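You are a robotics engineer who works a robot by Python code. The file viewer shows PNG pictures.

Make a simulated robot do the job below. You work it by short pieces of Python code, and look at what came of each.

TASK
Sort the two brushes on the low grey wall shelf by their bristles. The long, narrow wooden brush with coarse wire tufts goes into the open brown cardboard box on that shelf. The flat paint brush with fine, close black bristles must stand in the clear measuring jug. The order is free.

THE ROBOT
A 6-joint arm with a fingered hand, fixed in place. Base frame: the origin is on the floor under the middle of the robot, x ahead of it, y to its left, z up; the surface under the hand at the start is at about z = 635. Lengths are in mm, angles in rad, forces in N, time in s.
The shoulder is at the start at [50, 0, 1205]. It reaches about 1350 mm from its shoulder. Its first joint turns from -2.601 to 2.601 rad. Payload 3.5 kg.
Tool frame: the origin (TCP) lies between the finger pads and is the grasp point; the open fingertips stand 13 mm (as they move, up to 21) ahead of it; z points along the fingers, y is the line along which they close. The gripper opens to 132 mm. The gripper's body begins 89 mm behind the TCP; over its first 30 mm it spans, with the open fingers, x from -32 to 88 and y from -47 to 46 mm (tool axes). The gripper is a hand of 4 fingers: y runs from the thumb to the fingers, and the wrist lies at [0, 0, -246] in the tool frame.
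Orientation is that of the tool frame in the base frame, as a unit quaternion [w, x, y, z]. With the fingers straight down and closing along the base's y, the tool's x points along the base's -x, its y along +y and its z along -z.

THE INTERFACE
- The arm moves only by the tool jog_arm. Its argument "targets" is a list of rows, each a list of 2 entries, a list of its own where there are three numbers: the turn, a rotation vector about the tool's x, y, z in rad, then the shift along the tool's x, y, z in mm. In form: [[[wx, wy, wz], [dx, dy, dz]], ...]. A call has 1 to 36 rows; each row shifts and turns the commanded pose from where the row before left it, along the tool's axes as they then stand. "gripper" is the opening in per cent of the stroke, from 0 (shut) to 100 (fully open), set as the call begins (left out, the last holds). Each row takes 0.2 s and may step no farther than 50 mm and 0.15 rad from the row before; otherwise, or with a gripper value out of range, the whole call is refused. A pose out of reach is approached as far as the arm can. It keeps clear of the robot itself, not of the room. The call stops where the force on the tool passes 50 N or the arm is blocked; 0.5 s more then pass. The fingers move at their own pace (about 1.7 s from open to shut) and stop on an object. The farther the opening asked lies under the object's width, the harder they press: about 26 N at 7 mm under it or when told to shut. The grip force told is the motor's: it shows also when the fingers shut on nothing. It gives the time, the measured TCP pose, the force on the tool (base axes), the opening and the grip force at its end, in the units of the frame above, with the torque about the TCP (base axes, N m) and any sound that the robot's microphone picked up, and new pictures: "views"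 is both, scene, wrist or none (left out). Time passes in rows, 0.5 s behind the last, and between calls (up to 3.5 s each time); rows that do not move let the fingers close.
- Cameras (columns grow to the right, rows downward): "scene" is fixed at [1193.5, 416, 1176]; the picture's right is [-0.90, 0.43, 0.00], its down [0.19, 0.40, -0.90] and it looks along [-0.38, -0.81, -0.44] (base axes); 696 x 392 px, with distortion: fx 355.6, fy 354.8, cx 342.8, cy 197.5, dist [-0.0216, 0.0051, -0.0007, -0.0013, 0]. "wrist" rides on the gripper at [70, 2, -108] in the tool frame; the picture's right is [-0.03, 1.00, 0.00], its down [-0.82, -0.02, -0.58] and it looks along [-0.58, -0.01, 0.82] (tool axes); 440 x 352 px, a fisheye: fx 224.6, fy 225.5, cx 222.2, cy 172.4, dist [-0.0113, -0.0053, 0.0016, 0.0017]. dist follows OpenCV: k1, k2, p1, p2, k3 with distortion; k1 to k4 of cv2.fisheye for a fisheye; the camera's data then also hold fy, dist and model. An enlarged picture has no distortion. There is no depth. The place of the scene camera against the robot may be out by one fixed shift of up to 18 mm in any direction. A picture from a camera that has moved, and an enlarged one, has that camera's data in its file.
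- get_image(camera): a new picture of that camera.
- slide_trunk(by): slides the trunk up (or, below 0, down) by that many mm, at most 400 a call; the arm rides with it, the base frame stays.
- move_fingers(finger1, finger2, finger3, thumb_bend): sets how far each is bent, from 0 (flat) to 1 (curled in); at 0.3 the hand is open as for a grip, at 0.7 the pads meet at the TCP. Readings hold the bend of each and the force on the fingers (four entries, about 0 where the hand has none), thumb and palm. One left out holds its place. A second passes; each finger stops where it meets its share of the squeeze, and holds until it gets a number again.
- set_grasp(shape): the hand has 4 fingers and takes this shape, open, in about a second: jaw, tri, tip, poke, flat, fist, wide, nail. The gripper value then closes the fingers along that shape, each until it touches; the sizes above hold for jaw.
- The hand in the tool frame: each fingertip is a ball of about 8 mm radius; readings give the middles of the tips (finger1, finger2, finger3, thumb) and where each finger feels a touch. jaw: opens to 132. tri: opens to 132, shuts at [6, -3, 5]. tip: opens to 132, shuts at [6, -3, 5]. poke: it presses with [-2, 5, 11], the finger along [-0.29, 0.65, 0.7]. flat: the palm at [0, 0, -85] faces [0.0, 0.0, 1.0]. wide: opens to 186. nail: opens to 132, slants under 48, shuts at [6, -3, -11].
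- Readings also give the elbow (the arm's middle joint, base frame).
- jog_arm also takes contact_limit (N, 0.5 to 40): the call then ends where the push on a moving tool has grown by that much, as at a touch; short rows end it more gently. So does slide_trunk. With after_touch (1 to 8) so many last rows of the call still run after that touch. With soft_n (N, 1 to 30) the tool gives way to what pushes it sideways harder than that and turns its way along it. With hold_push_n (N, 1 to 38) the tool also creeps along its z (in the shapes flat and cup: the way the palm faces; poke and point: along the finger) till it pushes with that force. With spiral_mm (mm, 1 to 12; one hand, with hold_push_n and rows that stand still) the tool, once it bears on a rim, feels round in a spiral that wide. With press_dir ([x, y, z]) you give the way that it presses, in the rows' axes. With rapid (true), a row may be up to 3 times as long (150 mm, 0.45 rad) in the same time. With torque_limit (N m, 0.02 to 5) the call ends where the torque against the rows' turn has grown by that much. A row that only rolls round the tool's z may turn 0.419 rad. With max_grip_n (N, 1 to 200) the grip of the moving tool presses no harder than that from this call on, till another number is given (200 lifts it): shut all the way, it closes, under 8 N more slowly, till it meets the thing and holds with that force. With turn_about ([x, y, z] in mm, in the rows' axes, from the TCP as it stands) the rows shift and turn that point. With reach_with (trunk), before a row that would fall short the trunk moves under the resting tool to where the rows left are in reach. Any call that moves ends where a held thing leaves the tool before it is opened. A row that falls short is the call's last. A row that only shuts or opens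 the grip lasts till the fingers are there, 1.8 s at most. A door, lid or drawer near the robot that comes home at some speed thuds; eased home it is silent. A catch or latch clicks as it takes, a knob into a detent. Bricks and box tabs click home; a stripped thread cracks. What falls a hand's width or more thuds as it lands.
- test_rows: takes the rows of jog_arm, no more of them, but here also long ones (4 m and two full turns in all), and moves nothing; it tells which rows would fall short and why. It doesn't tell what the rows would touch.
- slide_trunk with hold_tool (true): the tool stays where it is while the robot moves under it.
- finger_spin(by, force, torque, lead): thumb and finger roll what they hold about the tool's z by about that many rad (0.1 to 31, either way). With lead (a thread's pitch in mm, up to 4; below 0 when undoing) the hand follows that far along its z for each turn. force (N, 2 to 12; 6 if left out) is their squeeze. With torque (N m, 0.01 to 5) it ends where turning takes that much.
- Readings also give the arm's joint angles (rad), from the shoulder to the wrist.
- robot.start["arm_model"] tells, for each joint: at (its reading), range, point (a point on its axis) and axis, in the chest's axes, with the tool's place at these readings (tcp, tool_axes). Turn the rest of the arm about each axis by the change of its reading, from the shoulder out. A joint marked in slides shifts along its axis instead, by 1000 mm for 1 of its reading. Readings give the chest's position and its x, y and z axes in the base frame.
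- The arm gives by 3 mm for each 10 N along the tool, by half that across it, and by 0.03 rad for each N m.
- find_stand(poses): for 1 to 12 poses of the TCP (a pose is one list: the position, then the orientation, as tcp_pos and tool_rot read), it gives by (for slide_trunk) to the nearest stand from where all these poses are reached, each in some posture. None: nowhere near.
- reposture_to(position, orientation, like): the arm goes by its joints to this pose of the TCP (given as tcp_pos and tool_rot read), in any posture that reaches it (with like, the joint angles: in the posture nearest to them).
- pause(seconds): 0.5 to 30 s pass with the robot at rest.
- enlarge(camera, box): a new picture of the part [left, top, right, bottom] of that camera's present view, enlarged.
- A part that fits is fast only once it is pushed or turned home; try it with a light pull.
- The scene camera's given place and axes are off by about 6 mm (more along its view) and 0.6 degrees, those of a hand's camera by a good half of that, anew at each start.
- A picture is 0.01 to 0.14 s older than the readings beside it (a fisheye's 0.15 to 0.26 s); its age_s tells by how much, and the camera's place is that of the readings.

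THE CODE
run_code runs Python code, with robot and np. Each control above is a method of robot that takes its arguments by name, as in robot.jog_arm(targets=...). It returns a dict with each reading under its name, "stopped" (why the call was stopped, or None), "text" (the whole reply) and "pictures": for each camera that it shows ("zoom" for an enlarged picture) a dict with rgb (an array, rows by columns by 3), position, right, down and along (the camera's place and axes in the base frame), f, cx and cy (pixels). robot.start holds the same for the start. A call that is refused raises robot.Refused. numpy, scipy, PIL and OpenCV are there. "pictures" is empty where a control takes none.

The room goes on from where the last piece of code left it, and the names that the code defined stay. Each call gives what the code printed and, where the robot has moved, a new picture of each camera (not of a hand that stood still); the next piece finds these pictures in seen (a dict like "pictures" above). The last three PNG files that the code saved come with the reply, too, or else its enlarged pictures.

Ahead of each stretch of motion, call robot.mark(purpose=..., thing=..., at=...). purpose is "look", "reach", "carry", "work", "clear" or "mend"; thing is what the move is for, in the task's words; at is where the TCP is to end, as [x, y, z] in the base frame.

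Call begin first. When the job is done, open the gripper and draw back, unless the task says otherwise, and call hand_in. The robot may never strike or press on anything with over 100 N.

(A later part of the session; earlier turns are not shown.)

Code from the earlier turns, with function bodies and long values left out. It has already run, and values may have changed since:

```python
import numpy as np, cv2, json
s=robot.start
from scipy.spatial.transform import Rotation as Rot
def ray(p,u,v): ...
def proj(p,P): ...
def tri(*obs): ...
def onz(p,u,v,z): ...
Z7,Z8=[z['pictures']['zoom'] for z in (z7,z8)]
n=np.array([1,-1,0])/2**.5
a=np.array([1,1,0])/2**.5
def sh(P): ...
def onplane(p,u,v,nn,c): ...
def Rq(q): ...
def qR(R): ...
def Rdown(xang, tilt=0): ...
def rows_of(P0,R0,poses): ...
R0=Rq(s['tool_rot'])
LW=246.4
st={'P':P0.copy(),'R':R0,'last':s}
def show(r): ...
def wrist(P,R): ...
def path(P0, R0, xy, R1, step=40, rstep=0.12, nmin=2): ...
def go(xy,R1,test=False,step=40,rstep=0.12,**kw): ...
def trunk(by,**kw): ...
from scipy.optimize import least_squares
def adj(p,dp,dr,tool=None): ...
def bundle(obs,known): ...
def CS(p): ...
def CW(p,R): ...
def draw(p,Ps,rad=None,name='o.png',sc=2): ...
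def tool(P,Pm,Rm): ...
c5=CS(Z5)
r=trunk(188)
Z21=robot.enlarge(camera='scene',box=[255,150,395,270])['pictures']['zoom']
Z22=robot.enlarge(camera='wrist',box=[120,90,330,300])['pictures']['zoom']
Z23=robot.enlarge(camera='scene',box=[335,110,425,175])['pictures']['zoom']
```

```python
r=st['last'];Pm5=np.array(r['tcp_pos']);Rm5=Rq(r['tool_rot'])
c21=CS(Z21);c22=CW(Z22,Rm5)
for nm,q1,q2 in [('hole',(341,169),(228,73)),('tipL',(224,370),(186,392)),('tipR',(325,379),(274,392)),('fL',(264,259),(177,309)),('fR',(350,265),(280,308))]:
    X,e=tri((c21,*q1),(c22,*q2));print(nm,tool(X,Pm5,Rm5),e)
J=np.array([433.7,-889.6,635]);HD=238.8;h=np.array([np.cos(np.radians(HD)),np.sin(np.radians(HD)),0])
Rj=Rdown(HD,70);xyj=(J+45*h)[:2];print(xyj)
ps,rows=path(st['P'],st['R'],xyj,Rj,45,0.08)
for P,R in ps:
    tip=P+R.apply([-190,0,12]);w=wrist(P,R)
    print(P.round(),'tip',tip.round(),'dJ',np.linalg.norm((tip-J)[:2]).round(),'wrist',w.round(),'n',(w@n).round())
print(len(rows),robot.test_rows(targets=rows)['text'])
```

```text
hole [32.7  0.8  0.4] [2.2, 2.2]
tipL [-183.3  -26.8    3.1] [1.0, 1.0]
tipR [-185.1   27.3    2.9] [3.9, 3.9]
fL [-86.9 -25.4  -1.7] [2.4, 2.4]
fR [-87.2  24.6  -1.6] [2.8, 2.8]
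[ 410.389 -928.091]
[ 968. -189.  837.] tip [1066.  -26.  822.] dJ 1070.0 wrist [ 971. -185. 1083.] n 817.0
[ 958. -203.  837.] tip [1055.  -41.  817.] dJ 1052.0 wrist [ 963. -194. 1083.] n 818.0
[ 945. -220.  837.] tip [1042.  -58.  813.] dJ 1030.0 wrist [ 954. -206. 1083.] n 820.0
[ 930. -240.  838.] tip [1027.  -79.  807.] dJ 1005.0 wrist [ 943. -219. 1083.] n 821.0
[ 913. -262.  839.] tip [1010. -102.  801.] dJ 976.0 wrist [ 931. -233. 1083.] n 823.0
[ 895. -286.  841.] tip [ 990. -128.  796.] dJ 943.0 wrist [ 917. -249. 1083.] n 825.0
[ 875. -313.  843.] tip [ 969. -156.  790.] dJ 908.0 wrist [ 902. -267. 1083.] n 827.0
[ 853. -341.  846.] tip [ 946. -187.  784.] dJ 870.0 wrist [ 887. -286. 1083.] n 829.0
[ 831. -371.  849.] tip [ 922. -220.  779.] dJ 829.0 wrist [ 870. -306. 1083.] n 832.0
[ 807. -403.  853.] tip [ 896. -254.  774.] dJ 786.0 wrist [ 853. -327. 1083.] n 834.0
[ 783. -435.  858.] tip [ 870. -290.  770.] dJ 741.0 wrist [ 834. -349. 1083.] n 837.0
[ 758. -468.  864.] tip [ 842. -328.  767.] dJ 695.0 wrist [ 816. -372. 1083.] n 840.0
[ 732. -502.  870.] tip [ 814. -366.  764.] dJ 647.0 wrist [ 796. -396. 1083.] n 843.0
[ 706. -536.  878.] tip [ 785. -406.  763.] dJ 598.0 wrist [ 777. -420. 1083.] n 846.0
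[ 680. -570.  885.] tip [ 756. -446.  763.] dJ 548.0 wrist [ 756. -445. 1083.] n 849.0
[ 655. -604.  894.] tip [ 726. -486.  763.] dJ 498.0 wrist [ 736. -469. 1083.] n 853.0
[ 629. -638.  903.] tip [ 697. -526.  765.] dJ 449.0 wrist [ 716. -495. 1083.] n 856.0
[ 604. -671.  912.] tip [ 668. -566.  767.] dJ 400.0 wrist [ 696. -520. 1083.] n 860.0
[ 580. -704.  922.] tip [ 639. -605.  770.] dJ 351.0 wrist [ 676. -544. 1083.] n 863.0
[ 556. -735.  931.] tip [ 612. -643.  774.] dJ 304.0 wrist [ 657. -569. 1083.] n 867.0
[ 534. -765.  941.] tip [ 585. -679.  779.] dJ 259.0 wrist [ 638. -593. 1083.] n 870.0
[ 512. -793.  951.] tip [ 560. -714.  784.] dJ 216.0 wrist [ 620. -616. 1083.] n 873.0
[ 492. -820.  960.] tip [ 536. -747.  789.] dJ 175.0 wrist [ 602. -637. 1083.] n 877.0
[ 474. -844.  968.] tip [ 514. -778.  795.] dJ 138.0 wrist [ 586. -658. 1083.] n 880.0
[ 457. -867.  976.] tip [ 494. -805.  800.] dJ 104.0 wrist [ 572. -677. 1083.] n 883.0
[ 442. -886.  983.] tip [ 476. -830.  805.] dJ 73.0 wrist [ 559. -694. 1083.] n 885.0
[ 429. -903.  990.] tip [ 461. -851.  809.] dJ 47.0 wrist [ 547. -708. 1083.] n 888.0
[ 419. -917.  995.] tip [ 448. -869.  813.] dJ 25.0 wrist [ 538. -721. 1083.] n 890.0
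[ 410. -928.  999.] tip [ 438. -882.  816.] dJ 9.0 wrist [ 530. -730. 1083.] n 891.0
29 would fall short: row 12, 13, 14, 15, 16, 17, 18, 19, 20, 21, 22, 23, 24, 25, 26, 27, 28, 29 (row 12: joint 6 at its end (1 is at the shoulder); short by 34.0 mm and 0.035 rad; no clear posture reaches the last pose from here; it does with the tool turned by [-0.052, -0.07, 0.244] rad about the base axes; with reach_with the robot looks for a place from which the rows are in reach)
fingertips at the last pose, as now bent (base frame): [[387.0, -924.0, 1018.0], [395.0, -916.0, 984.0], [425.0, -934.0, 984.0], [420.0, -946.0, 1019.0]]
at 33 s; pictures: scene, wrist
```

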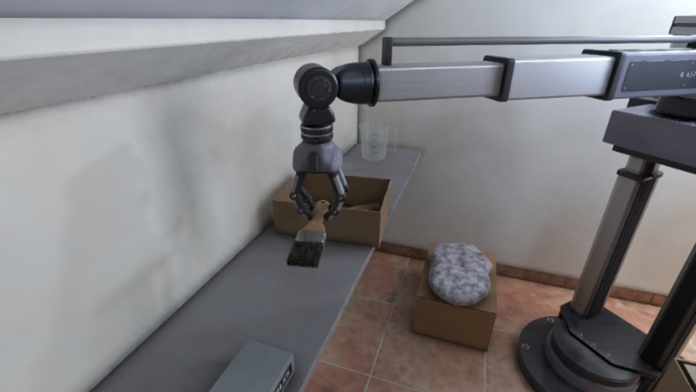

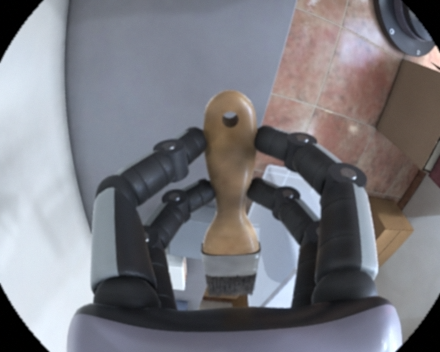

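```python
am=s['arm_model'];qa=am['at']
def Rpre(q0,q4,q5): return Rot.from_euler('z',-q0)*Rot.from_euler('x',q4)*Rot.from_euler('y',-q5)
Rzero=Rpre(qa[0],qa[4],qa[5]).inv()*R0*Rot.from_euler('z',-qa[6])
def Rfk(q0,q4,q5,q6): return Rpre(q0,q4,q5)*Rzero*Rot.from_euler('z',q6)
qn=st['last']['joint angles'];print('fk check',(Rfk(qn[0],qn[4],qn[5],qn[6]).inv()*Rm5).as_rotvec(),(st['R'].inv()*Rm5).as_rotvec())
WZ=wrist(st['P'],st['R'])[2]
HD=-58;h=np.array([np.cos(np.radians(HD)),np.sin(np.radians(HD)),0]);Rj=Rdown(HD,70)
xyj=(J+46*h)[:2]
wj=wrist(np.r_[xyj,0],Rj);q0f=-np.arctan2(wj[1],wj[0]-50)
o=least_squares(lambda q:(Rfk(q0f,*q).inv()*Rj).as_rotvec(),[-2.5,0.4,-2.5]);qf=o.x;print('end joints',q0f,qf,o.cost,xyj)
w0=wrist(st['P'],st['R']);q00=-np.arctan2(w0[1],w0[0]-50)
qs=least_squares(lambda q:(Rfk(q00,*q).inv()*st['R']).as_rotvec(),[0,-1.57,-2.78]).x;print(qs)
def ease(t): t=np.clip(t,0,1); return 0.3*t+0.7*(3*t*t-2*t**3)
def sweep(N=36,ctrl=(500,-600),fin=0.88):
    ps=[];qq=[];q0=q00
    for i in range(1,N+1):
        t=ease(i/N);u_=ease(i/N/fin)
        p=(1-t)**2*st['P'][:2]+2*t*(1-t)*np.array(ctrl)+t*t*xyj
        q=qs+(qf-qs)*u_
        for _ in range(40):
            R=Rfk(q0,*q);w=np.r_[p,0]-R.apply([0,0,LW]);q0=0.5*q0+0.5*(-np.arctan2(w[1],w[0]-50))
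        R=Rfk(q0,*q);ps.append((np.r_[p,WZ+R.apply([0,0,LW])[2]],R));qq.append(np.r_[q0,np.hypot(w[0]-50,w[1]),q])
    return ps,qq
ps,qq=sweep(ctrl=(600,-560))
rows=rows_of(st['P'],st['R'],ps)
bp=np.array([[-188,y,z] for y in (-28,28) for z in (-7,14)])
hp=np.array([[47,0,5],[90,20,-95],[90,-20,-95],[30,62,-45],[30,-62,-45],[-30,62,-45],[-30,-62,-45]])
for (P,R),q,rw in zip(ps,qq,rows):
    tip=P+R.apply(bp);H=P+R.apply(hp)
    print(P.round(),'q',q.round(2),'tipz',tip[:,2].min().round(),'dJ',np.linalg.norm((tip-J)[:,:2],axis=1).min().round(),'n max',(np.vstack([tip,H])@n).max().round(),'handle n,z',(H[0]@n).round(),H[0,2].round(),'cam n,z',(H[1:3]@n).max().round(),H[1:3,2].max().round(),'step',np.linalg.norm(rw[1]).round(),np.linalg.norm(rw[0]).round(3))
print(robot.test_rows(targets=rows)['text'])
c7=CS(Z7)
aend=sh(onz(c5,200,202,635))[0]-10
for q in [(594,83),(637,57),(637,41),(594,243)]: print(q,sh(onplane(c7,*q,a,aend)))
```

```text
fk check [ 0.    -0.001  0.001] [-0.     0.004  0.002]
end joints 1.1991773499884562 [-2.67   0.394 -2.076] 5.431122443172005e-32 [ 458.076 -928.61 ]
[-0.    -1.571 -2.789]
[ 969. -186.  837.] q [  0.19 931.94  -0.03  -1.55  -2.78] tipz 818.0 dJ 1069.0 n max 882.0 handle n,z 828.0 833.0 cam n,z 853.0 935.0 step 11.0 0.039
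[ 959. -196.  838.] q [  0.19 916.88  -0.07  -1.52  -2.77] tipz 813.0 dJ 1055.0 n max 880.0 handle n,z 827.0 835.0 cam n,z 848.0 938.0 step 14.0 0.052
[ 948. -208.  840.] q [  0.19 898.54  -0.12  -1.48  -2.76] tipz 807.0 dJ 1038.0 n max 877.0 handle n,z 827.0 839.0 cam n,z 841.0 943.0 step 17.0 0.064
[ 934. -222.  843.] q [  0.2  877.27  -0.18  -1.44  -2.74] tipz 802.0 dJ 1018.0 n max 873.0 handle n,z 827.0 844.0 cam n,z 833.0 950.0 step 20.0 0.075
[ 919. -238.  849.] q [  0.2  853.47  -0.25  -1.39  -2.72] tipz 799.0 dJ 995.0 n max 868.0 handle n,z 827.0 851.0 cam n,z 824.0 958.0 step 23.0 0.085
[ 902. -256.  857.] q [  0.21 827.6   -0.33  -1.33  -2.7 ] tipz 798.0 dJ 968.0 n max 863.0 handle n,z 827.0 861.0 cam n,z 815.0 968.0 step 26.0 0.093
[ 884. -275.  868.] q [  0.21 800.2   -0.41  -1.27  -2.68] tipz 799.0 dJ 939.0 n max 858.0 handle n,z 828.0 874.0 cam n,z 805.0 980.0 step 29.0 0.101
[ 865. -296.  881.] q [  0.22 771.9   -0.5   -1.2   -2.66] tipz 804.0 dJ 908.0 n max 851.0 handle n,z 828.0 890.0 cam n,z 795.0 994.0 step 31.0 0.107
[ 846. -319.  898.] q [  0.23 743.44  -0.59  -1.13  -2.63] tipz 812.0 dJ 874.0 n max 845.0 handle n,z 829.0 909.0 cam n,z 785.0 1010.0 step 34.0 0.111
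[ 825. -342.  918.] q [  0.25 715.6   -0.69  -1.06  -2.6 ] tipz 823.0 dJ 838.0 n max 849.0 handle n,z 830.0 931.0 cam n,z 775.0 1027.0 step 37.0 0.114
[ 804. -367.  940.] q [  0.28 689.21  -0.8   -0.98  -2.58] tipz 837.0 dJ 801.0 n max 856.0 handle n,z 832.0 956.0 cam n,z 767.0 1045.0 step 39.0 0.115
[ 783. -392.  964.] q [  0.31 665.07  -0.9   -0.9   -2.55] tipz 853.0 dJ 761.0 n max 864.0 handle n,z 834.0 982.0 cam n,z 760.0 1064.0 step 41.0 0.115
[ 762. -418.  988.] q [  0.34 643.87  -1.01  -0.82  -2.52] tipz 870.0 dJ 720.0 n max 871.0 handle n,z 836.0 1008.0 cam n,z 755.0 1084.0 step 42.0 0.113
[ 741. -445. 1012.] q [  0.39 626.13  -1.13  -0.74  -2.49] tipz 887.0 dJ 678.0 n max 879.0 handle n,z 839.0 1035.0 cam n,z 751.0 1102.0 step 42.0 0.109
[ 719. -473. 1034.] q [  0.44 612.16  -1.24  -0.66  -2.46] tipz 902.0 dJ 635.0 n max 887.0 handle n,z 842.0 1060.0 cam n,z 749.0 1120.0 step 41.0 0.104
[ 699. -501. 1054.] q [  0.5  602.04  -1.35  -0.57  -2.43] tipz 915.0 dJ 590.0 n max 895.0 handle n,z 846.0 1083.0 cam n,z 750.0 1137.0 step 40.0 0.099
[ 678. -529. 1071.] q [  0.56 595.68  -1.47  -0.49  -2.4 ] tipz 924.0 dJ 545.0 n max 903.0 handle n,z 851.0 1102.0 cam n,z 752.0 1151.0 step 39.0 0.094
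[ 659. -557. 1084.] q [  0.62 592.86  -1.58  -0.41  -2.37] tipz 929.0 dJ 499.0 n max 910.0 handle n,z 856.0 1118.0 cam n,z 755.0 1163.0 step 37.0 0.089
[ 640. -585. 1093.] q [  0.69 593.28  -1.69  -0.33  -2.34] tipz 930.0 dJ 453.0 n max 916.0 handle n,z 863.0 1129.0 cam n,z 761.0 1171.0 step 35.0 0.085
[ 621. -613. 1097.] q [  0.75 596.65  -1.8   -0.25  -2.31] tipz 927.0 dJ 407.0 n max 920.0 handle n,z 870.0 1136.0 cam n,z 768.0 1177.0 step 34.0 0.083
[ 604. -640. 1097.] q [  0.81 602.69  -1.91  -0.17  -2.28] tipz 920.0 dJ 362.0 n max 923.0 handle n,z 878.0 1138.0 cam n,z 776.0 1179.0 step 33.0 0.081
[ 587. -668. 1093.] q [  0.87 611.14  -2.01  -0.09  -2.25] tipz 912.0 dJ 319.0 n max 925.0 handle n,z 887.0 1135.0 cam n,z 786.0 1179.0 step 32.0 0.081
[ 571. -694. 1086.] q [  0.92 621.73  -2.11  -0.02  -2.23] tipz 901.0 dJ 277.0 n max 925.0 handle n,z 897.0 1130.0 cam n,z 798.0 1176.0 step 32.0 0.08
[ 557. -720. 1076.] q [  0.97 634.21  -2.2    0.05  -2.2 ] tipz 889.0 dJ 237.0 n max 924.0 handle n,z 907.0 1121.0 cam n,z 810.0 1171.0 step 31.0 0.079
[ 543. -745. 1065.] q [  1.01 648.25  -2.29   0.11  -2.18] tipz 876.0 dJ 200.0 n max 922.0 handle n,z 917.0 1110.0 cam n,z 823.0 1164.0 step 31.0 0.077
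[ 530. -769. 1053.] q [  1.05 663.49  -2.37   0.17  -2.16] tipz 863.0 dJ 165.0 n max 928.0 handle n,z 928.0 1098.0 cam n,z 837.0 1156.0 step 30.0 0.074
[ 518. -792. 1041.] q [  1.08 679.51  -2.44   0.23  -2.14] tipz 851.0 dJ 134.0 n max 939.0 handle n,z 939.0 1086.0 cam n,z 851.0 1148.0 step 29.0 0.069
[ 508. -814. 1030.] q [  1.1  695.85  -2.51   0.27  -2.12] tipz 841.0 dJ 106.0 n max 949.0 handle n,z 949.0 1074.0 cam n,z 864.0 1140.0 step 27.0 0.064
[ 498. -834. 1019.] q [  1.12 712.03  -2.56   0.32  -2.1 ] tipz 833.0 dJ 81.0 n max 959.0 handle n,z 959.0 1063.0 cam n,z 877.0 1132.0 step 25.0 0.057
[ 489. -853. 1010.] q [  1.14 727.6   -2.61   0.35  -2.09] tipz 826.0 dJ 61.0 n max 968.0 handle n,z 968.0 1053.0 cam n,z 890.0 1125.0 step 23.0 0.048
[ 482. -871. 1003.] q [  1.15 742.08  -2.65   0.38  -2.08] tipz 820.0 dJ 44.0 n max 976.0 handle n,z 976.0 1046.0 cam n,z 900.0 1119.0 step 20.0 0.039
[ 475. -886.  999.] q [  1.17 754.53  -2.67   0.39  -2.08] tipz 818.0 dJ 32.0 n max 983.0 handle n,z 983.0 1041.0 cam n,z 909.0 1116.0 step 17.0 0.022
[ 469. -900.  999.] q [  1.18 764.5   -2.67   0.39  -2.08] tipz 818.0 dJ 23.0 n max 989.0 handle n,z 989.0 1041.0 cam n,z 915.0 1116.0 step 15.0 0.011
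[ 465. -912.  999.] q [  1.19 773.17  -2.67   0.39  -2.08] tipz 818.0 dJ 21.0 n max 994.0 handle n,z 994.0 1041.0 cam n,z 920.0 1116.0 step 13.0 0.009
[ 461. -921.  999.] q [  1.19 780.35  -2.67   0.39  -2.08] tipz 818.0 dJ 24.0 n max 998.0 handle n,z 998.0 1041.0 cam n,z 925.0 1116.0 step 10.0 0.007
[ 458. -929.  999.] q [  1.2  785.9   -2.67   0.39  -2.08] tipz 818.0 dJ 28.0 n max 1001.0 handle n,z 1001.0 1041.0 cam n,z 928.0 1116.0 step 8.0 0.005
would fall short: row 25 (row 25: the arm can't take that pose from this posture; short by 10.0 mm and 0.035 rad; no clear posture reaches the last pose from here; it does with the tool turned by [0.052, -0.07, 0.244] rad about the base axes; with reach_with the robot looks for a place from which the rows are in reach)
fingertips at the last pose, as now bent (base frame): [[444.0, -946.0, 1018.0], [441.0, -935.0, 984.0], [470.0, -917.0, 984.0], [479.0, -926.0, 1018.0]]
(594, 83) [-489.6 1068.  1086.3]
(637, 57) [-489.6  951.5 1151. ]
(637, 41) [-489.6  953.5 1188.4]
(594, 243) [-489.6 1059.6  634.4]
at 33 s; pictures: scene, wrist
```

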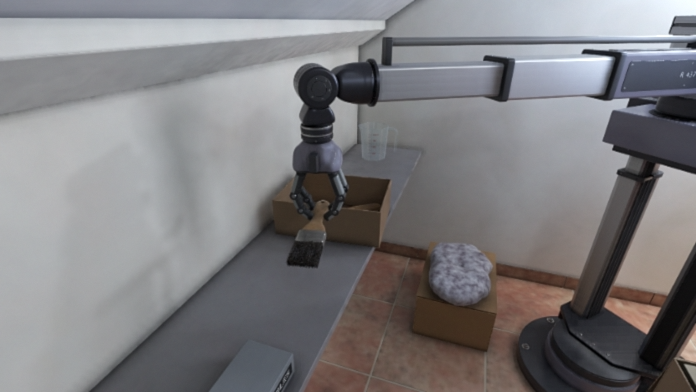

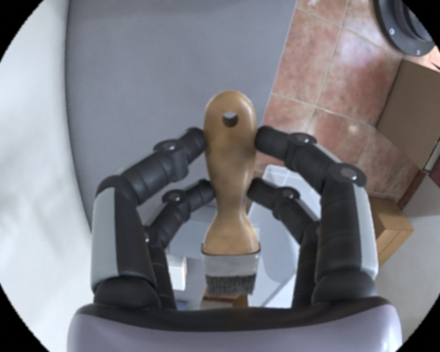

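```python
import re
def ftips(rows):
    t=robot.test_rows(targets=rows);m=re.search(r'\(base frame\): (\[\[.*\]\])',t['text']);return np.array(json.loads(m.group(1)))
def cmd_pose():
    ft=np.array(st['last']['fingertips']).mean(0)
    cols=[]
    for k in range(3):
        e=np.zeros(3);e[k]=3000
        cols.append((ftips([[[0,0,0],e.tolist()]]).mean(0)-ftips([[[0,0,0],(-e).tolist()]]).mean(0))/6000)
    R=Rot.from_matrix(np.array(cols).T)
    c=ftips([[[0,0,0],[0,0,0]]]).mean(0)
    return c-R.apply(ft),R
Pc,Rc=cmd_pose();print(Pc,st['P'],(st['R'].inv()*Rc).as_rotvec(),wrist(Pc,Rc),st['last']['chest position'])
```

```text
Traceback (most recent call last):
  File "code27", line 14, in <module>
    Pc,Rc=cmd_pose();print(Pc,st['P'],(st['R'].inv()*Rc).as_rotvec(),wrist(Pc,Rc),st['last']['chest position'])
          ~~~~~~~~^^
  File "code27", line 10, in cmd_pose
    cols.append((ftips([[[0,0,0],e.tolist()]]).mean(0)-ftips([[[0,0,0],(-e).tolist()]]).mean(0))/6000)
                 ~~~~~^^^^^^^^^^^^^^^^^^^^^^^^
  File "code27", line 4, in ftips
    t=robot.test_rows(targets=rows);m=re.search(r'\(base frame\): (\[\[.*\]\])',t['text']);return np.array(json.loads(m.group(1)))
Refused: 3000.0 is not a number from -1500 to 1500
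at 33 s; pictures: none, as the robot has not moved
```

```python
def cmd_pose():
    ft=np.array(st['last']['fingertips']).mean(0)
    cols=[];cs=[]
    for k in range(3):
        e=np.zeros(3);e[k]=1499.3
        A_=ftips([[[0,0,0],e.tolist()]]).mean(0);B_=ftips([[[0,0,0],(-e).tolist()]]).mean(0)
        cols.append((A_-B_)/(2*1499.3));cs.append((A_+B_)/2)
    R=Rot.from_matrix(np.array(cols).T)
    return np.mean(cs,0)-R.apply(ft),R
Pc,Rc=cmd_pose();print(Pc,st['P'],(st['R'].inv()*Rc).as_rotvec(),wrist(Pc,Rc),st['last']['chest position'])
```

```text
[ 976.129 -177.564  836.782] [ 976.4 -178.2  836.9] [0.    0.003 0.001] [ 976.547 -176.863 1083.181] [0.6, 0.0, 1084.0]
at 33 s; pictures: scene, wrist
```

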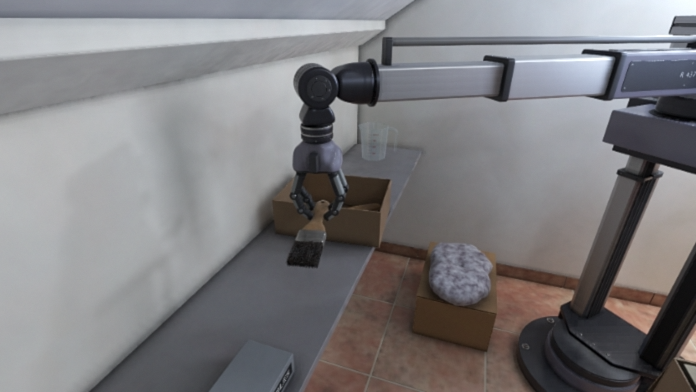

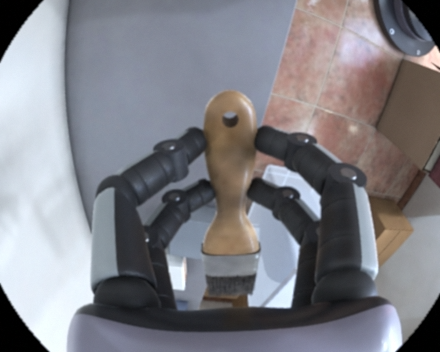

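```python
st['P'],st['R']=Pc,Rc
def plan(HD,tilt=70,off=46,ctrl=(600,-560),fin=0.88,N=36,dz=0.0):
    global WZ,xyj,qf,qs,q00,Rj,h
    WZ=wrist(st['P'],st['R'])[2]+dz
    h=np.array([np.cos(np.radians(HD)),np.sin(np.radians(HD)),0]);Rj=Rdown(HD,tilt);xyj=(J+off*h)[:2]
    wj=wrist(np.r_[xyj,0],Rj);q0f=-np.arctan2(wj[1],wj[0]-50)
    qf=least_squares(lambda q:(Rfk(q0f,*q).inv()*Rj).as_rotvec(),[-2.5,0.4,-2.5]).x
    w0=wrist(st['P'],st['R']);q00=-np.arctan2(w0[1],w0[0]-50)
    qs=least_squares(lambda q:(Rfk(q00,*q).inv()*st['R']).as_rotvec(),[0,-1.57,-2.78]).x
    ps,qq=sweep(N,ctrl,fin);return ps,qq,rows_of(st['P'],st['R'],ps)
for HD in (-58,-52,-46):
    for dz in (-1,0,0.8,1.5):
        for fin in (0.88,0.9):
            ps,qq,rows=plan(HD,fin=fin,dz=dz)
            print(HD,dz,fin,qf.round(2),robot.test_rows(targets=rows)['text'].split('\n')[0][:140])
```

```text
-58 -1 0.88 [-2.67  0.39 -2.08] every row is in reach
-58 -1 0.9 [-2.67  0.39 -2.08] every row is in reach
-58 0 0.88 [-2.67  0.39 -2.08] every row is in reach
-58 0 0.9 [-2.67  0.39 -2.08] every row is in reach
-58 0.8 0.88 [-2.67  0.39 -2.08] every row is in reach
-58 0.8 0.9 [-2.67  0.39 -2.08] every row is in reach
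-58 1.5 0.88 [-2.67  0.39 -2.08] every row is in reach
-58 1.5 0.9 [-2.67  0.39 -2.08] would fall short: row 16, 20, 23, 24, 25, 26, 27, 28, 29, 30, 31, 32, 33, 35 (row 16: the arm can't take that pose from this posture; short 
-52 -1 0.88 [-2.44  0.47 -2.33] every row is in reach
-52 -1 0.9 [-2.44  0.47 -2.33] every row is in reach
-52 0 0.88 [-2.44  0.47 -2.33] every row is in reach
-52 0 0.9 [-2.44  0.47 -2.33] every row is in reach
-52 0.8 0.88 [-2.44  0.47 -2.33] every row is in reach
-52 0.8 0.9 [-2.44  0.47 -2.33] would fall short: row 24, 27, 31 (row 24: the arm can't take that pose from this posture; short by 29.0 mm and 0.07 rad; another posture of 
-52 1.5 0.88 [-2.44  0.47 -2.33] every row is in reach
-52 1.5 0.9 [-2.44  0.47 -2.33] would fall short: row 16, 20, 23, 24, 25, 26, 27, 28, 29, 30, 31, 32, 33, 34, 36 (row 16: the arm can't take that pose from this posture; sh
-46 -1 0.88 [-2.27  0.56 -2.52] every row is in reach
-46 -1 0.9 [-2.27  0.56 -2.52] every row is in reach
-46 0 0.88 [-2.27  0.56 -2.52] every row is in reach
-46 0 0.9 [-2.27  0.56 -2.52] every row is in reach
-46 0.8 0.88 [-2.27  0.56 -2.52] every row is in reach
-46 0.8 0.9 [-2.27  0.56 -2.52] every row is in reach
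-46 1.5 0.88 [-2.27  0.56 -2.52] every row is in reach
-46 1.5 0.9 [-2.27  0.56 -2.52] would fall short: row 16, 20, 22, 23, 24, 25, 26, 27, 28, 29, 30, 31, 32, 33, 34, 35 (row 16: the arm can't take that pose from this posture
at 33 s; pictures: scene, wrist
```

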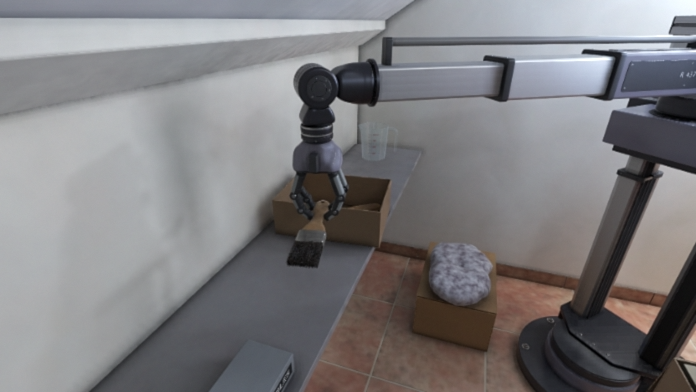

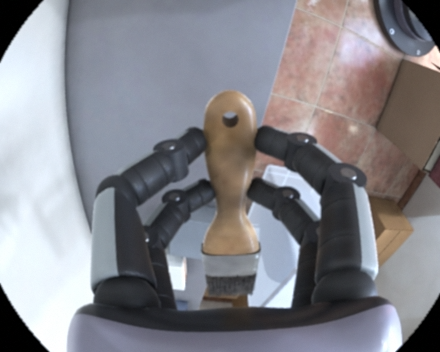

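```python
ps,qq,rows=plan(-57,fin=0.88,dz=-0.5)
t=robot.test_rows(targets=rows)['text'];print(t)
print('min tip z',min((P+R.apply(bp))[:,2].min() for P,R in ps),'max step',max(np.linalg.norm(r_[1]) for r_ in rows),max(np.linalg.norm(r_[0]) for r_ in rows))
if 'every row' in t:
    robot.mark(purpose='carry',thing='flat paint brush with fine black bristles',at=[float(xyj[0]),float(xyj[1]),818])
    r=robot.jog_arm(targets=rows,views='both');st['P'],st['R']=ps[-1];st['last']=r;print(r['text']);print(ps[-1][0],qR(ps[-1][1]))
    Z24=robot.enlarge(camera='scene',box=[310,55,450,175])['pictures']['zoom']
    Z25=robot.enlarge(camera='wrist',box=[130,160,320,340])['pictures']['zoom']
```

```text
every row is in reach
fingertips at the last pose, as now bent (base frame): [[447.0, -948.0, 1014.0], [443.0, -937.0, 980.0], [472.0, -918.0, 980.0], [481.0, -927.0, 1015.0]]
min tip z 797.1499345148984 max step 41.67542182944894 0.11424601519636274
time_s: 41.0
tcp_pos: [460.2, -927.5, 999.6]
tool_rot: [0.275, 0.721, -0.391, 0.502]
contact_force: [-0.7, -0.3, -0.7]
moment: [0.01, -0.02, 0.02]
width: 25.5
gripper_force: 20.1
shape: jaw
bend: [0.62, 0.64, 0.65, 0.62]
finger forces: [18.4, 18.4, 17.0, 0.0, 19.7, 0.0]
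fingertips: [[18.2, 20.6, 5.3], [-17.8, 18.0, 5.1], [-18.2, -15.3, 3.2], [19.3, -19.6, 3.9]]
touch: [[18.1, 16.0, 4.1], [-17.8, 13.0, 3.7], [-18.0, -11.7, 4.5], [18.1, -14.4, 4.4]]
joint angles: [1.201, 0.0, 0.154, 0.154, -2.637, 0.405, -2.115]
elbow: [298.5, -642.0, 1085.2]
joints allow a turn about the tool's z of: [5.061, -0.873]
trunk travel left (down, up): [-748.0, 222.0]
chest position: [-0.0, -0.5, 1083.4]
chest axes: [[1.0, 0.0, 0.0], [0.0, 1.0, 0.0], [0.0, 0.0, 1.0]]
[ 458.753 -928.179  998.407] [np.float64(-0.2736870213042141), np.float64(-0.7198848343765796), np.float64(0.3908655739161747), np.float64(-0.5040687876980786)]
at 41 s; pictures: scene, wrist, 133_zoom.png, 134_zoom.png
```

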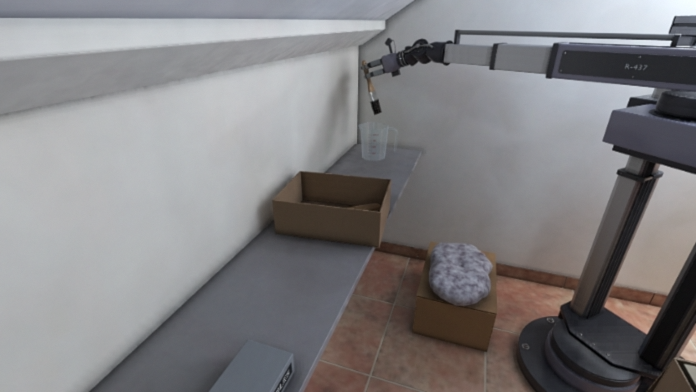

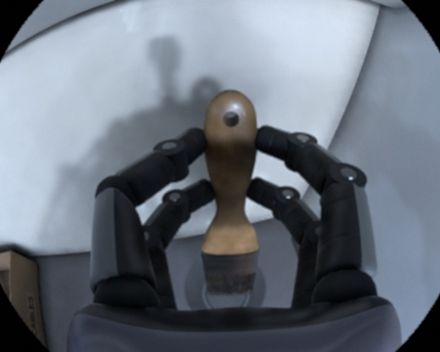

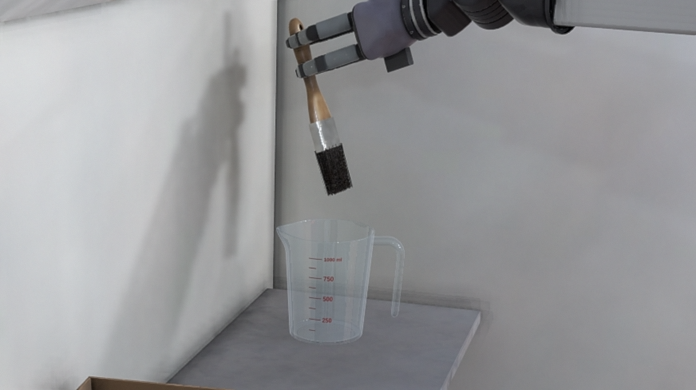

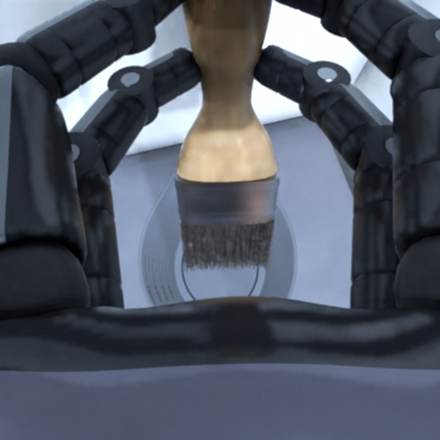

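```python
r=st['last'];Pm6=np.array(r['tcp_pos']);Rm6=Rq(r['tool_rot'])
c24=CS(Z24);c25=CW(Z25,Rm6);c23=CS(Z23)
th=np.linspace(0,2*np.pi,720)
def circ(C,rad,z,th=th): return np.c_[C[0]+rad*np.cos(th),C[1]+rad*np.sin(th),np.full(len(th),z)]
def f(x):
    rim=circ(x[:2],x[2],x[3]);bot=circ(x[:2],x[4],635)
    a_=proj(c25,rim);b_=proj(c23,rim);c_=proj(c23,bot)
    return [a_[:,0].min()-139,a_[:,0].max()-297,(b_[:,0].max()-399)/2,(b_[:,1].min()-74)/2,(b_[:,1].max()-115)/2,(c_[:,0].min()-242)/2,(c_[:,0].max()-376)/2,(c_[:,1].max()-304)/4]
o=least_squares(f,[433,-889,59,782,50]);print(o.x,o.fun)
Jn=np.r_[o.x[:2],635]
tip=Pm6+Rm6.apply([-187,0.5,3]);print('tip',tip,'rel jug (h, side)',(tip-Jn)@h,(tip-Jn)@np.cross([0,0,1],h))
print('tip in scene',proj(c24,[Pm6+Rm6.apply([-187,y,3]) for y in (-27,27)]),'hole',proj(c24,Pm6+Rm6.apply([45,0,5])))
t2=np.linspace(0,2*np.pi,40)
draw(c25,list(circ(Jn,o.x[2],o.x[3],t2))+list(circ(Jn,o.x[4],635,t2)),None,'o1.png')
draw(c24,list(circ(Jn,o.x[2],o.x[3],t2))+[Pm6+Rm6.apply([-187,y,z]) for y in (-27,27) for z in (-6,12)]+list(Pm6+Rm6.apply(np.array(r['fingertips']))),None,'o2.png')
```

```text
[ 436.119 -885.736   59.835  780.056   50.37 ] [ 0.132 -0.084  0.095 -0.663  0.559  0.002 -0.108  0.609]
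tip [ 425.68  -876.353  823.048] rel jug (h, side) -13.55494901373395 -3.644958581682511
tip in scene [[332.27  202.712]
 [350.564 194.217]] hole [[290.631  20.097]]
at 41 s; pictures: o1.png, o2.png
```

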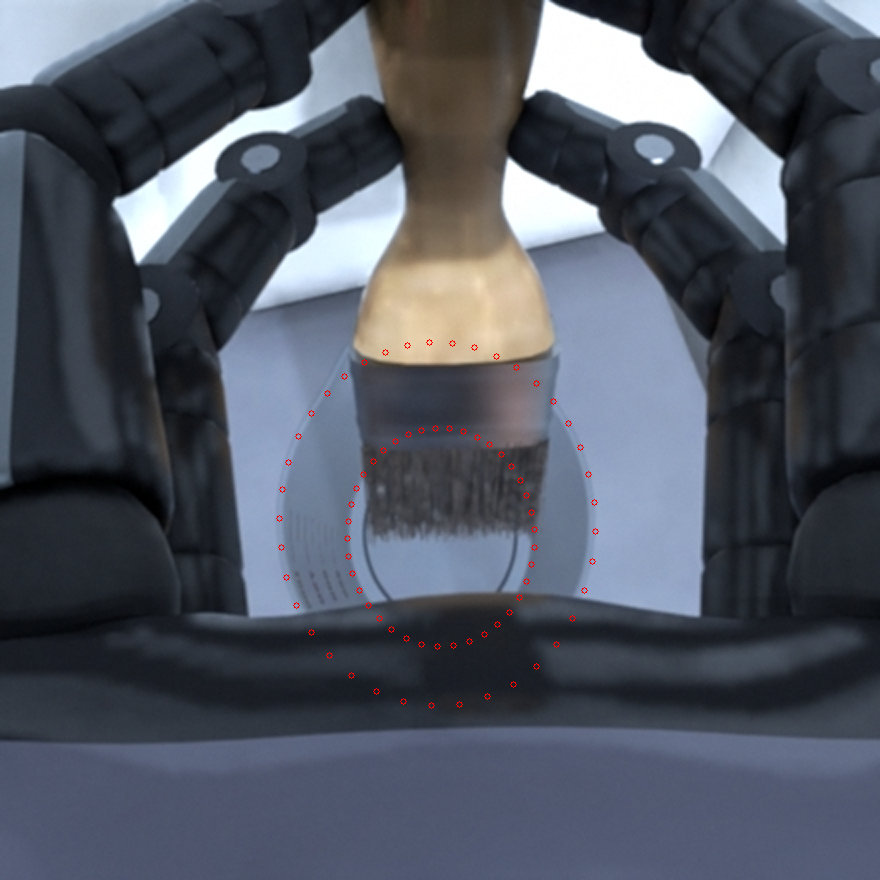

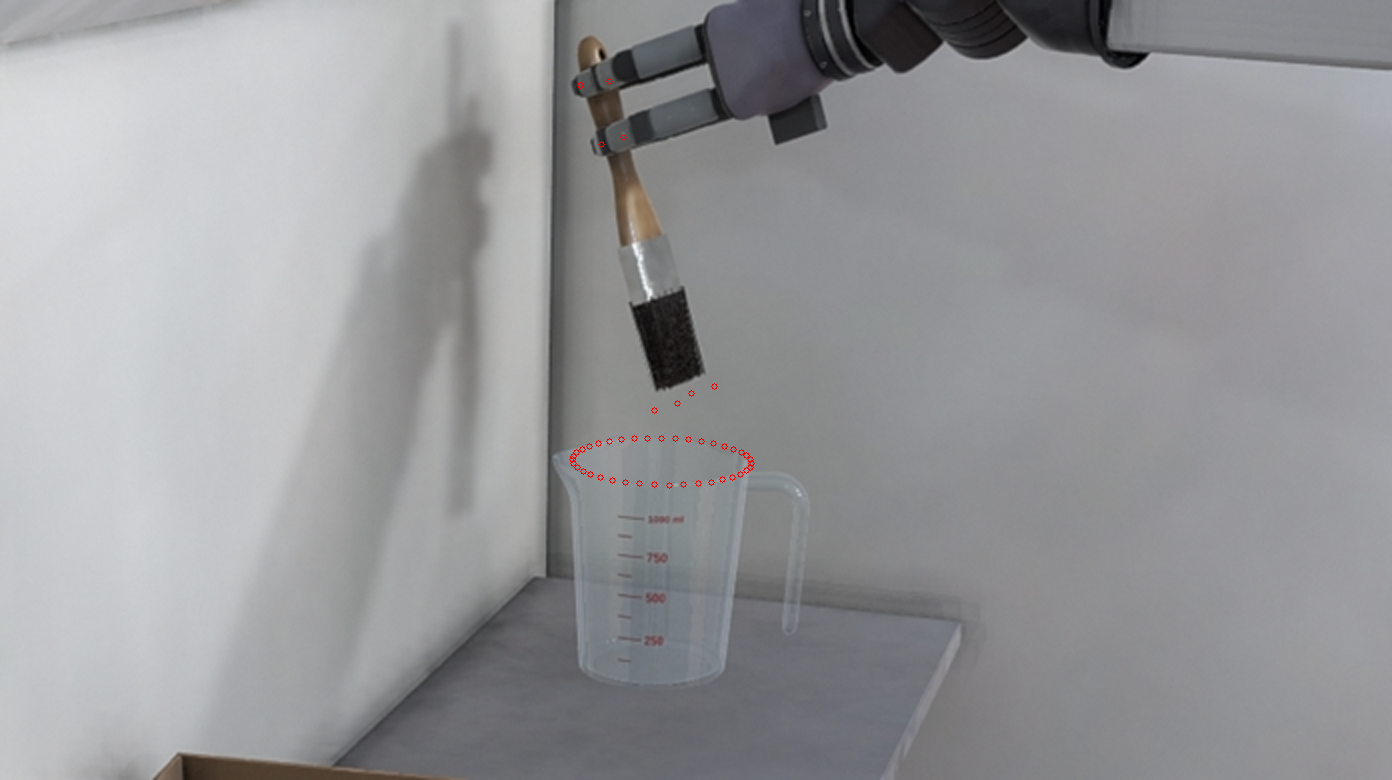

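```python
r=trunk(-174)
Z26=robot.enlarge(camera='scene',box=[335,100,425,170])['pictures']['zoom']
Z27=robot.enlarge(camera='wrist',box=[90,100,370,340])['pictures']['zoom']
```

```text
{'stopped': None, 'time_s': 43.5, 'tcp_pos': [459.4, -928.8, 824.2], 'tool_rot': [0.273, 0.72, -0.392, 0.504], 'contact_force': [0.5, 1.0, -1.8], 'moment': [-0.01, 0.0, -0.01], 'width': 25.5, 'gripper_force': 20.1, 'finger forces': [18.4, 18.4, 17.0, 0.0, 19.7, 0.1], 'joint angles': [1.203, 0.0, 0.154, 0.154, -2.627, 0.403, -2.121], 'chest position': [-0.2, 0.6, 909.3]}
at 43 s; pictures: scene, wrist, 137_zoom.png, 138_zoom.png
```

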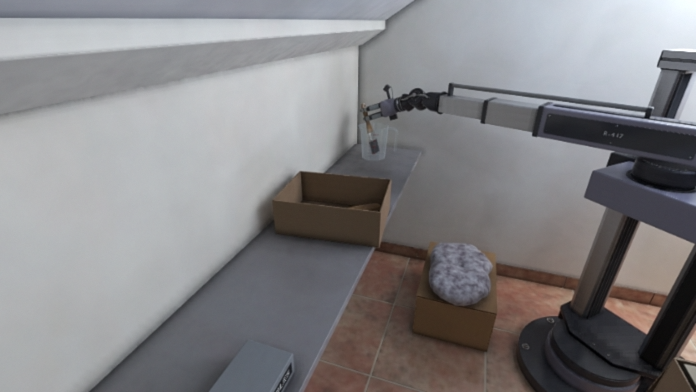

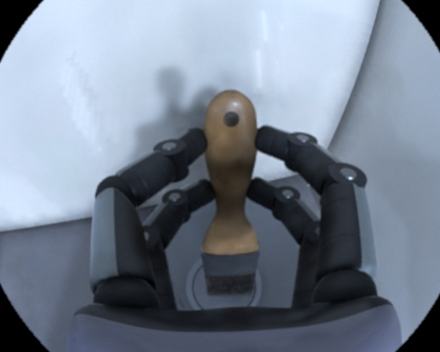

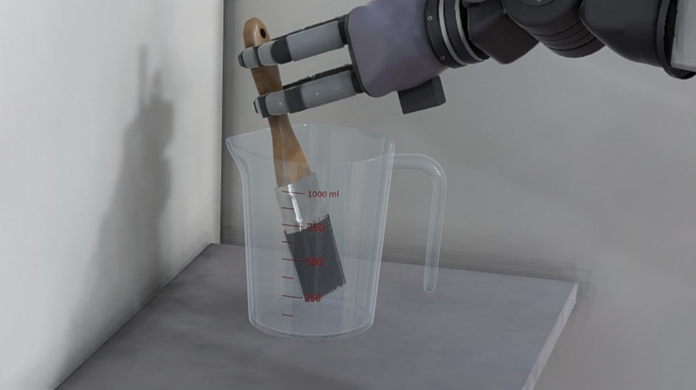

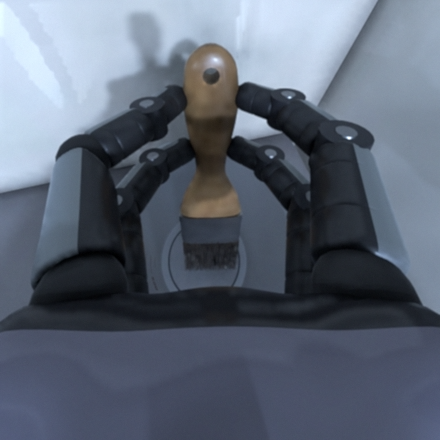

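```python
r=robot.slide_trunk(by=-17,contact_limit=2);st['last']=r;print(r['text'])
Z26=robot.enlarge(camera='scene',box=[335,100,425,170])['pictures']['zoom']
```

```text
time_s: 45.6
tcp_pos: [459.2, -928.0, 809.4]
tool_rot: [0.274, 0.719, -0.392, 0.504]
contact_force: [1.0, -1.2, 2.2]
moment: [0.02, 0.04, -0.04]
width: 24.7
gripper_force: 19.8
shape: jaw
bend: [0.62, 0.64, 0.65, 0.62]
finger forces: [17.0, 18.6, 17.4, 0.1, 19.0, 0.1]
fingertips: [[18.2, 20.6, 5.3], [-17.8, 18.0, 5.1], [-18.2, -15.3, 3.2], [18.2, -18.6, 4.3]]
touch: [[18.3, 16.7, 4.1], [-17.9, 13.0, 5.0], [-18.1, -11.5, 4.4], [17.9, -15.3, 4.1]]
joint angles: [1.203, 0.0, 0.154, 0.154, -2.628, 0.403, -2.119]
elbow: [299.9, -641.5, 892.3]
trunk travel left (down, up): [-559.0, 411.0]
chest position: [-0.9, 0.5, 893.6]
chest axes: [[1.0, 0.0, 0.0001], [0.0, 1.0, -0.0002], [-0.0001, 0.0002, 1.0]]
stopped: the force on the tool changed by as much as was asked; the commanded pose is now the measured one
at 46 s; pictures: scene, wrist, 141_zoom.png
```

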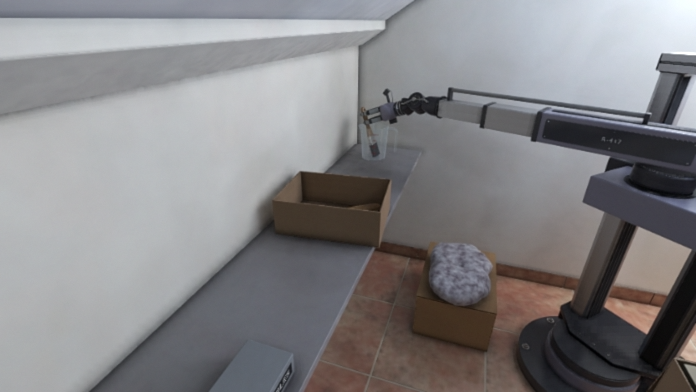

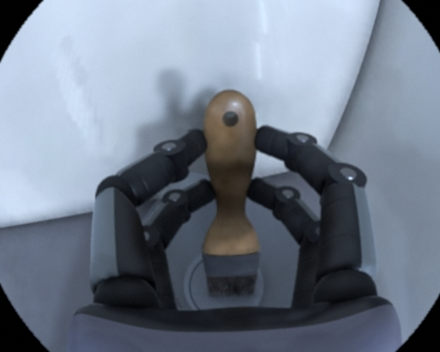

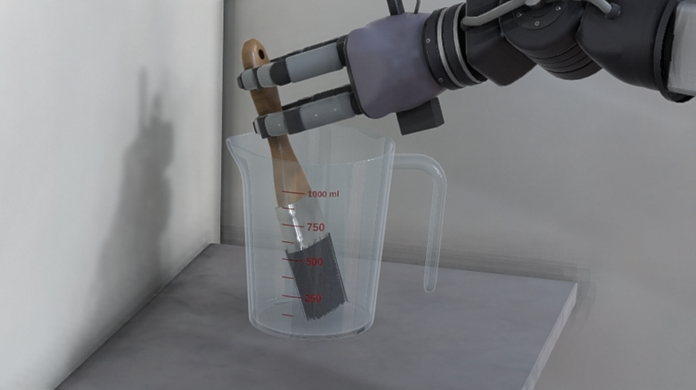

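```python
robot.mark(purpose='clear',thing='flat paint brush with fine black bristles',at=[405,-845,880])
r=robot.jog_arm(targets=[[[0,0,0],[0,0,0]]],gripper=36,views='both');st['last']=r;print(r['text'])
Z26=robot.enlarge(camera='scene',box=[335,100,425,170])['pictures']['zoom']
Z27=robot.enlarge(camera='wrist',box=[120,60,340,320])['pictures']['zoom']
```

```text
time_s: 47.0
tcp_pos: [459.1, -928.0, 809.3]
tool_rot: [0.273, 0.72, -0.392, 0.504]
contact_force: [1.3, -0.1, -0.6]
mean force: [0.17, 0.06, 0.85]
moment: [0.0, 0.0, -0.01]
width: 48.5
gripper_force: 0.0
shape: jaw
bend: [0.56, 0.56, 0.56, 0.55]
finger forces: [0.0, 0.1, 0.0, 0.0, 0.1, 0.0]
fingertips: [[18.6, 31.5, 5.1], [-18.4, 30.9, 4.9], [-17.2, -32.0, 4.9], [17.3, -31.1, 4.8]]
joint angles: [1.203, 0.0, 0.154, 0.154, -2.627, 0.403, -2.121]
elbow: [299.9, -641.5, 892.3]
joints allow a turn about the tool's z of: [5.061, -0.873]
trunk travel left (down, up): [-559.0, 411.0]
chest position: [-0.9, 0.4, 893.6]
chest axes: [[1.0, 0.0, 0.0], [0.0, 1.0, 0.0], [0.0, 0.0, 1.0]]
at 47 s; pictures: scene, wrist, 144_zoom.png, 145_zoom.png
```

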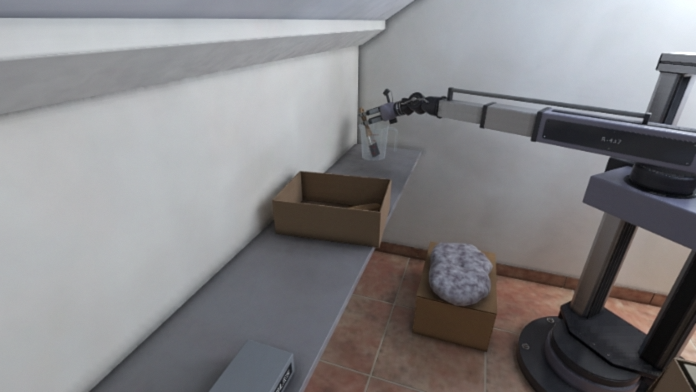

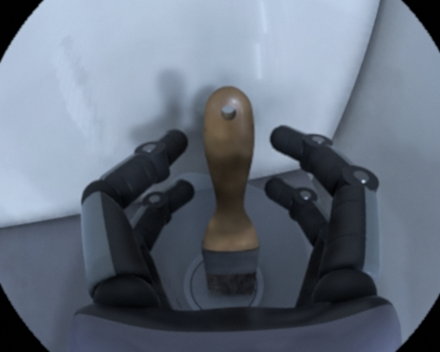

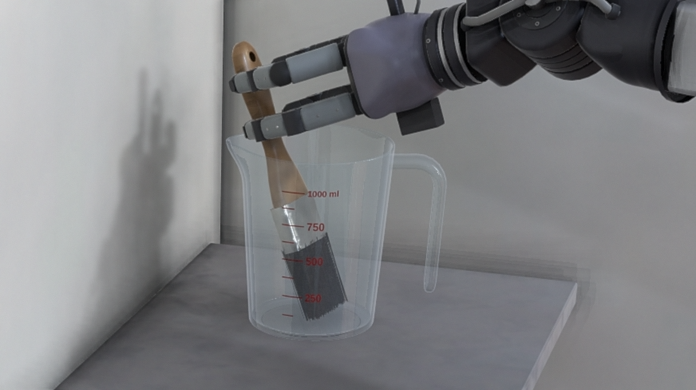

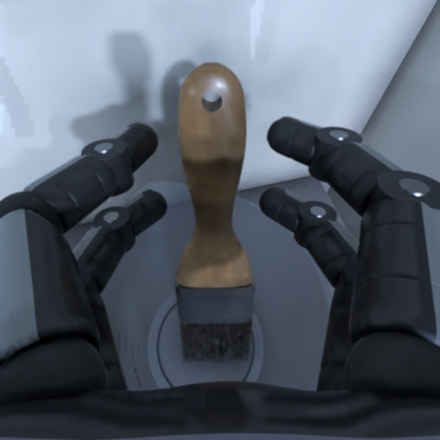

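```python
endxy=np.array([459.1,-928.0])-140*h[:2]
robot.mark(purpose='clear',thing='flat paint brush with fine black bristles',at=[float(endxy[0]),float(endxy[1]),885])
r=trunk(75)
st['P'],st['R']=cmd_pose()
r=go(endxy,st['R'],step=35,gripper=100,views='both')
Z28=robot.enlarge(camera='scene',box=[335,100,425,170])['pictures']['zoom']
Z29=robot.enlarge(camera='scene',box=[200,150,420,392])['pictures']['zoom']
Z30=robot.enlarge(camera='wrist',box=[120,90,340,310])['pictures']['zoom']
```

```text
{'stopped': None, 'time_s': 48.4, 'tcp_pos': [460.1, -928.4, 883.8], 'tool_rot': [0.273, 0.719, -0.391, 0.505], 'contact_force': [0.4, 0.0, 0.0], 'moment': [-0.01, 0.0, 0.01], 'width': 48.2, 'gripper_force': 0.0, 'finger forces': [0.0, 0.1, 0.1, 0.1, 0.0, 0.0], 'joint angles': [1.203, 0.0, 0.154, 0.154, -2.625, 0.403, -2.122], 'chest position': [-0.4, 1.0, 967.5]}
{'stopped': None, 'time_s': 50.0, 'tcp_pos': [384.3, -810.3, 883.4], 'tool_rot': [0.273, 0.719, -0.391, 0.505], 'contact_force': [0.0, 0.3, 0.6], 'moment': [-0.01, -0.01, 0.0], 'width': 132.1, 'gripper_force': 0.0, 'finger forces': [0.0, 0.1, 0.0, 0.0, 0.0, 0.1], 'joint angles': [1.246, 0.0, 0.086, 0.086, -2.538, 0.426, -2.217], 'chest position': [-0.4, 1.0, 967.5]}
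at 50 s; pictures: scene, wrist, 156_zoom.png, 157_zoom.png, 158_zoom.png
```

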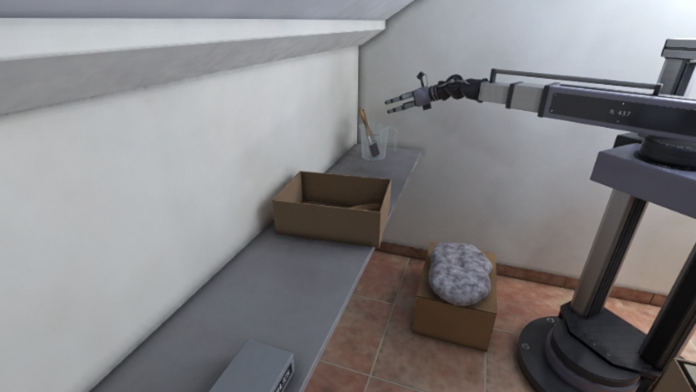

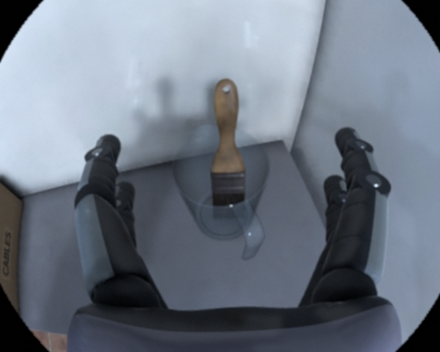

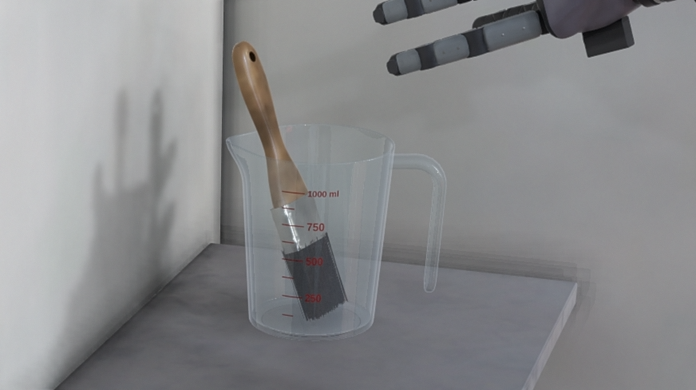

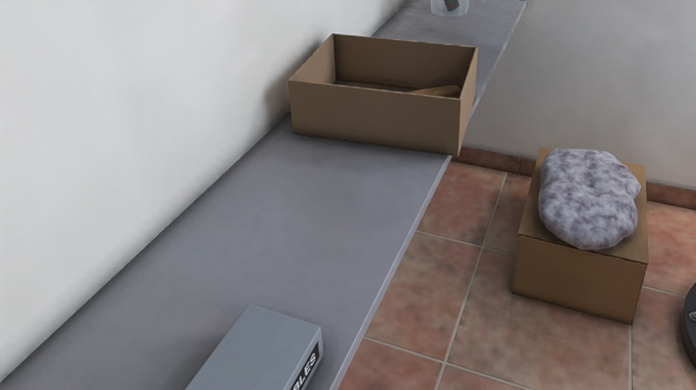

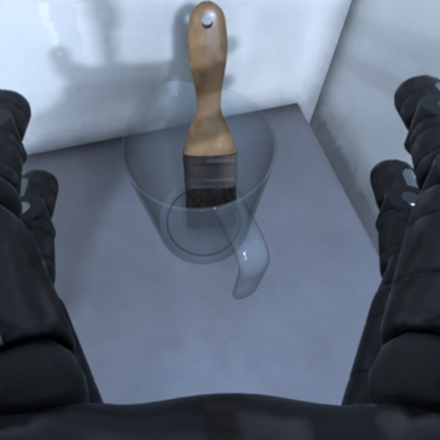

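Request:
hand_in()

```text
Handed in.
```

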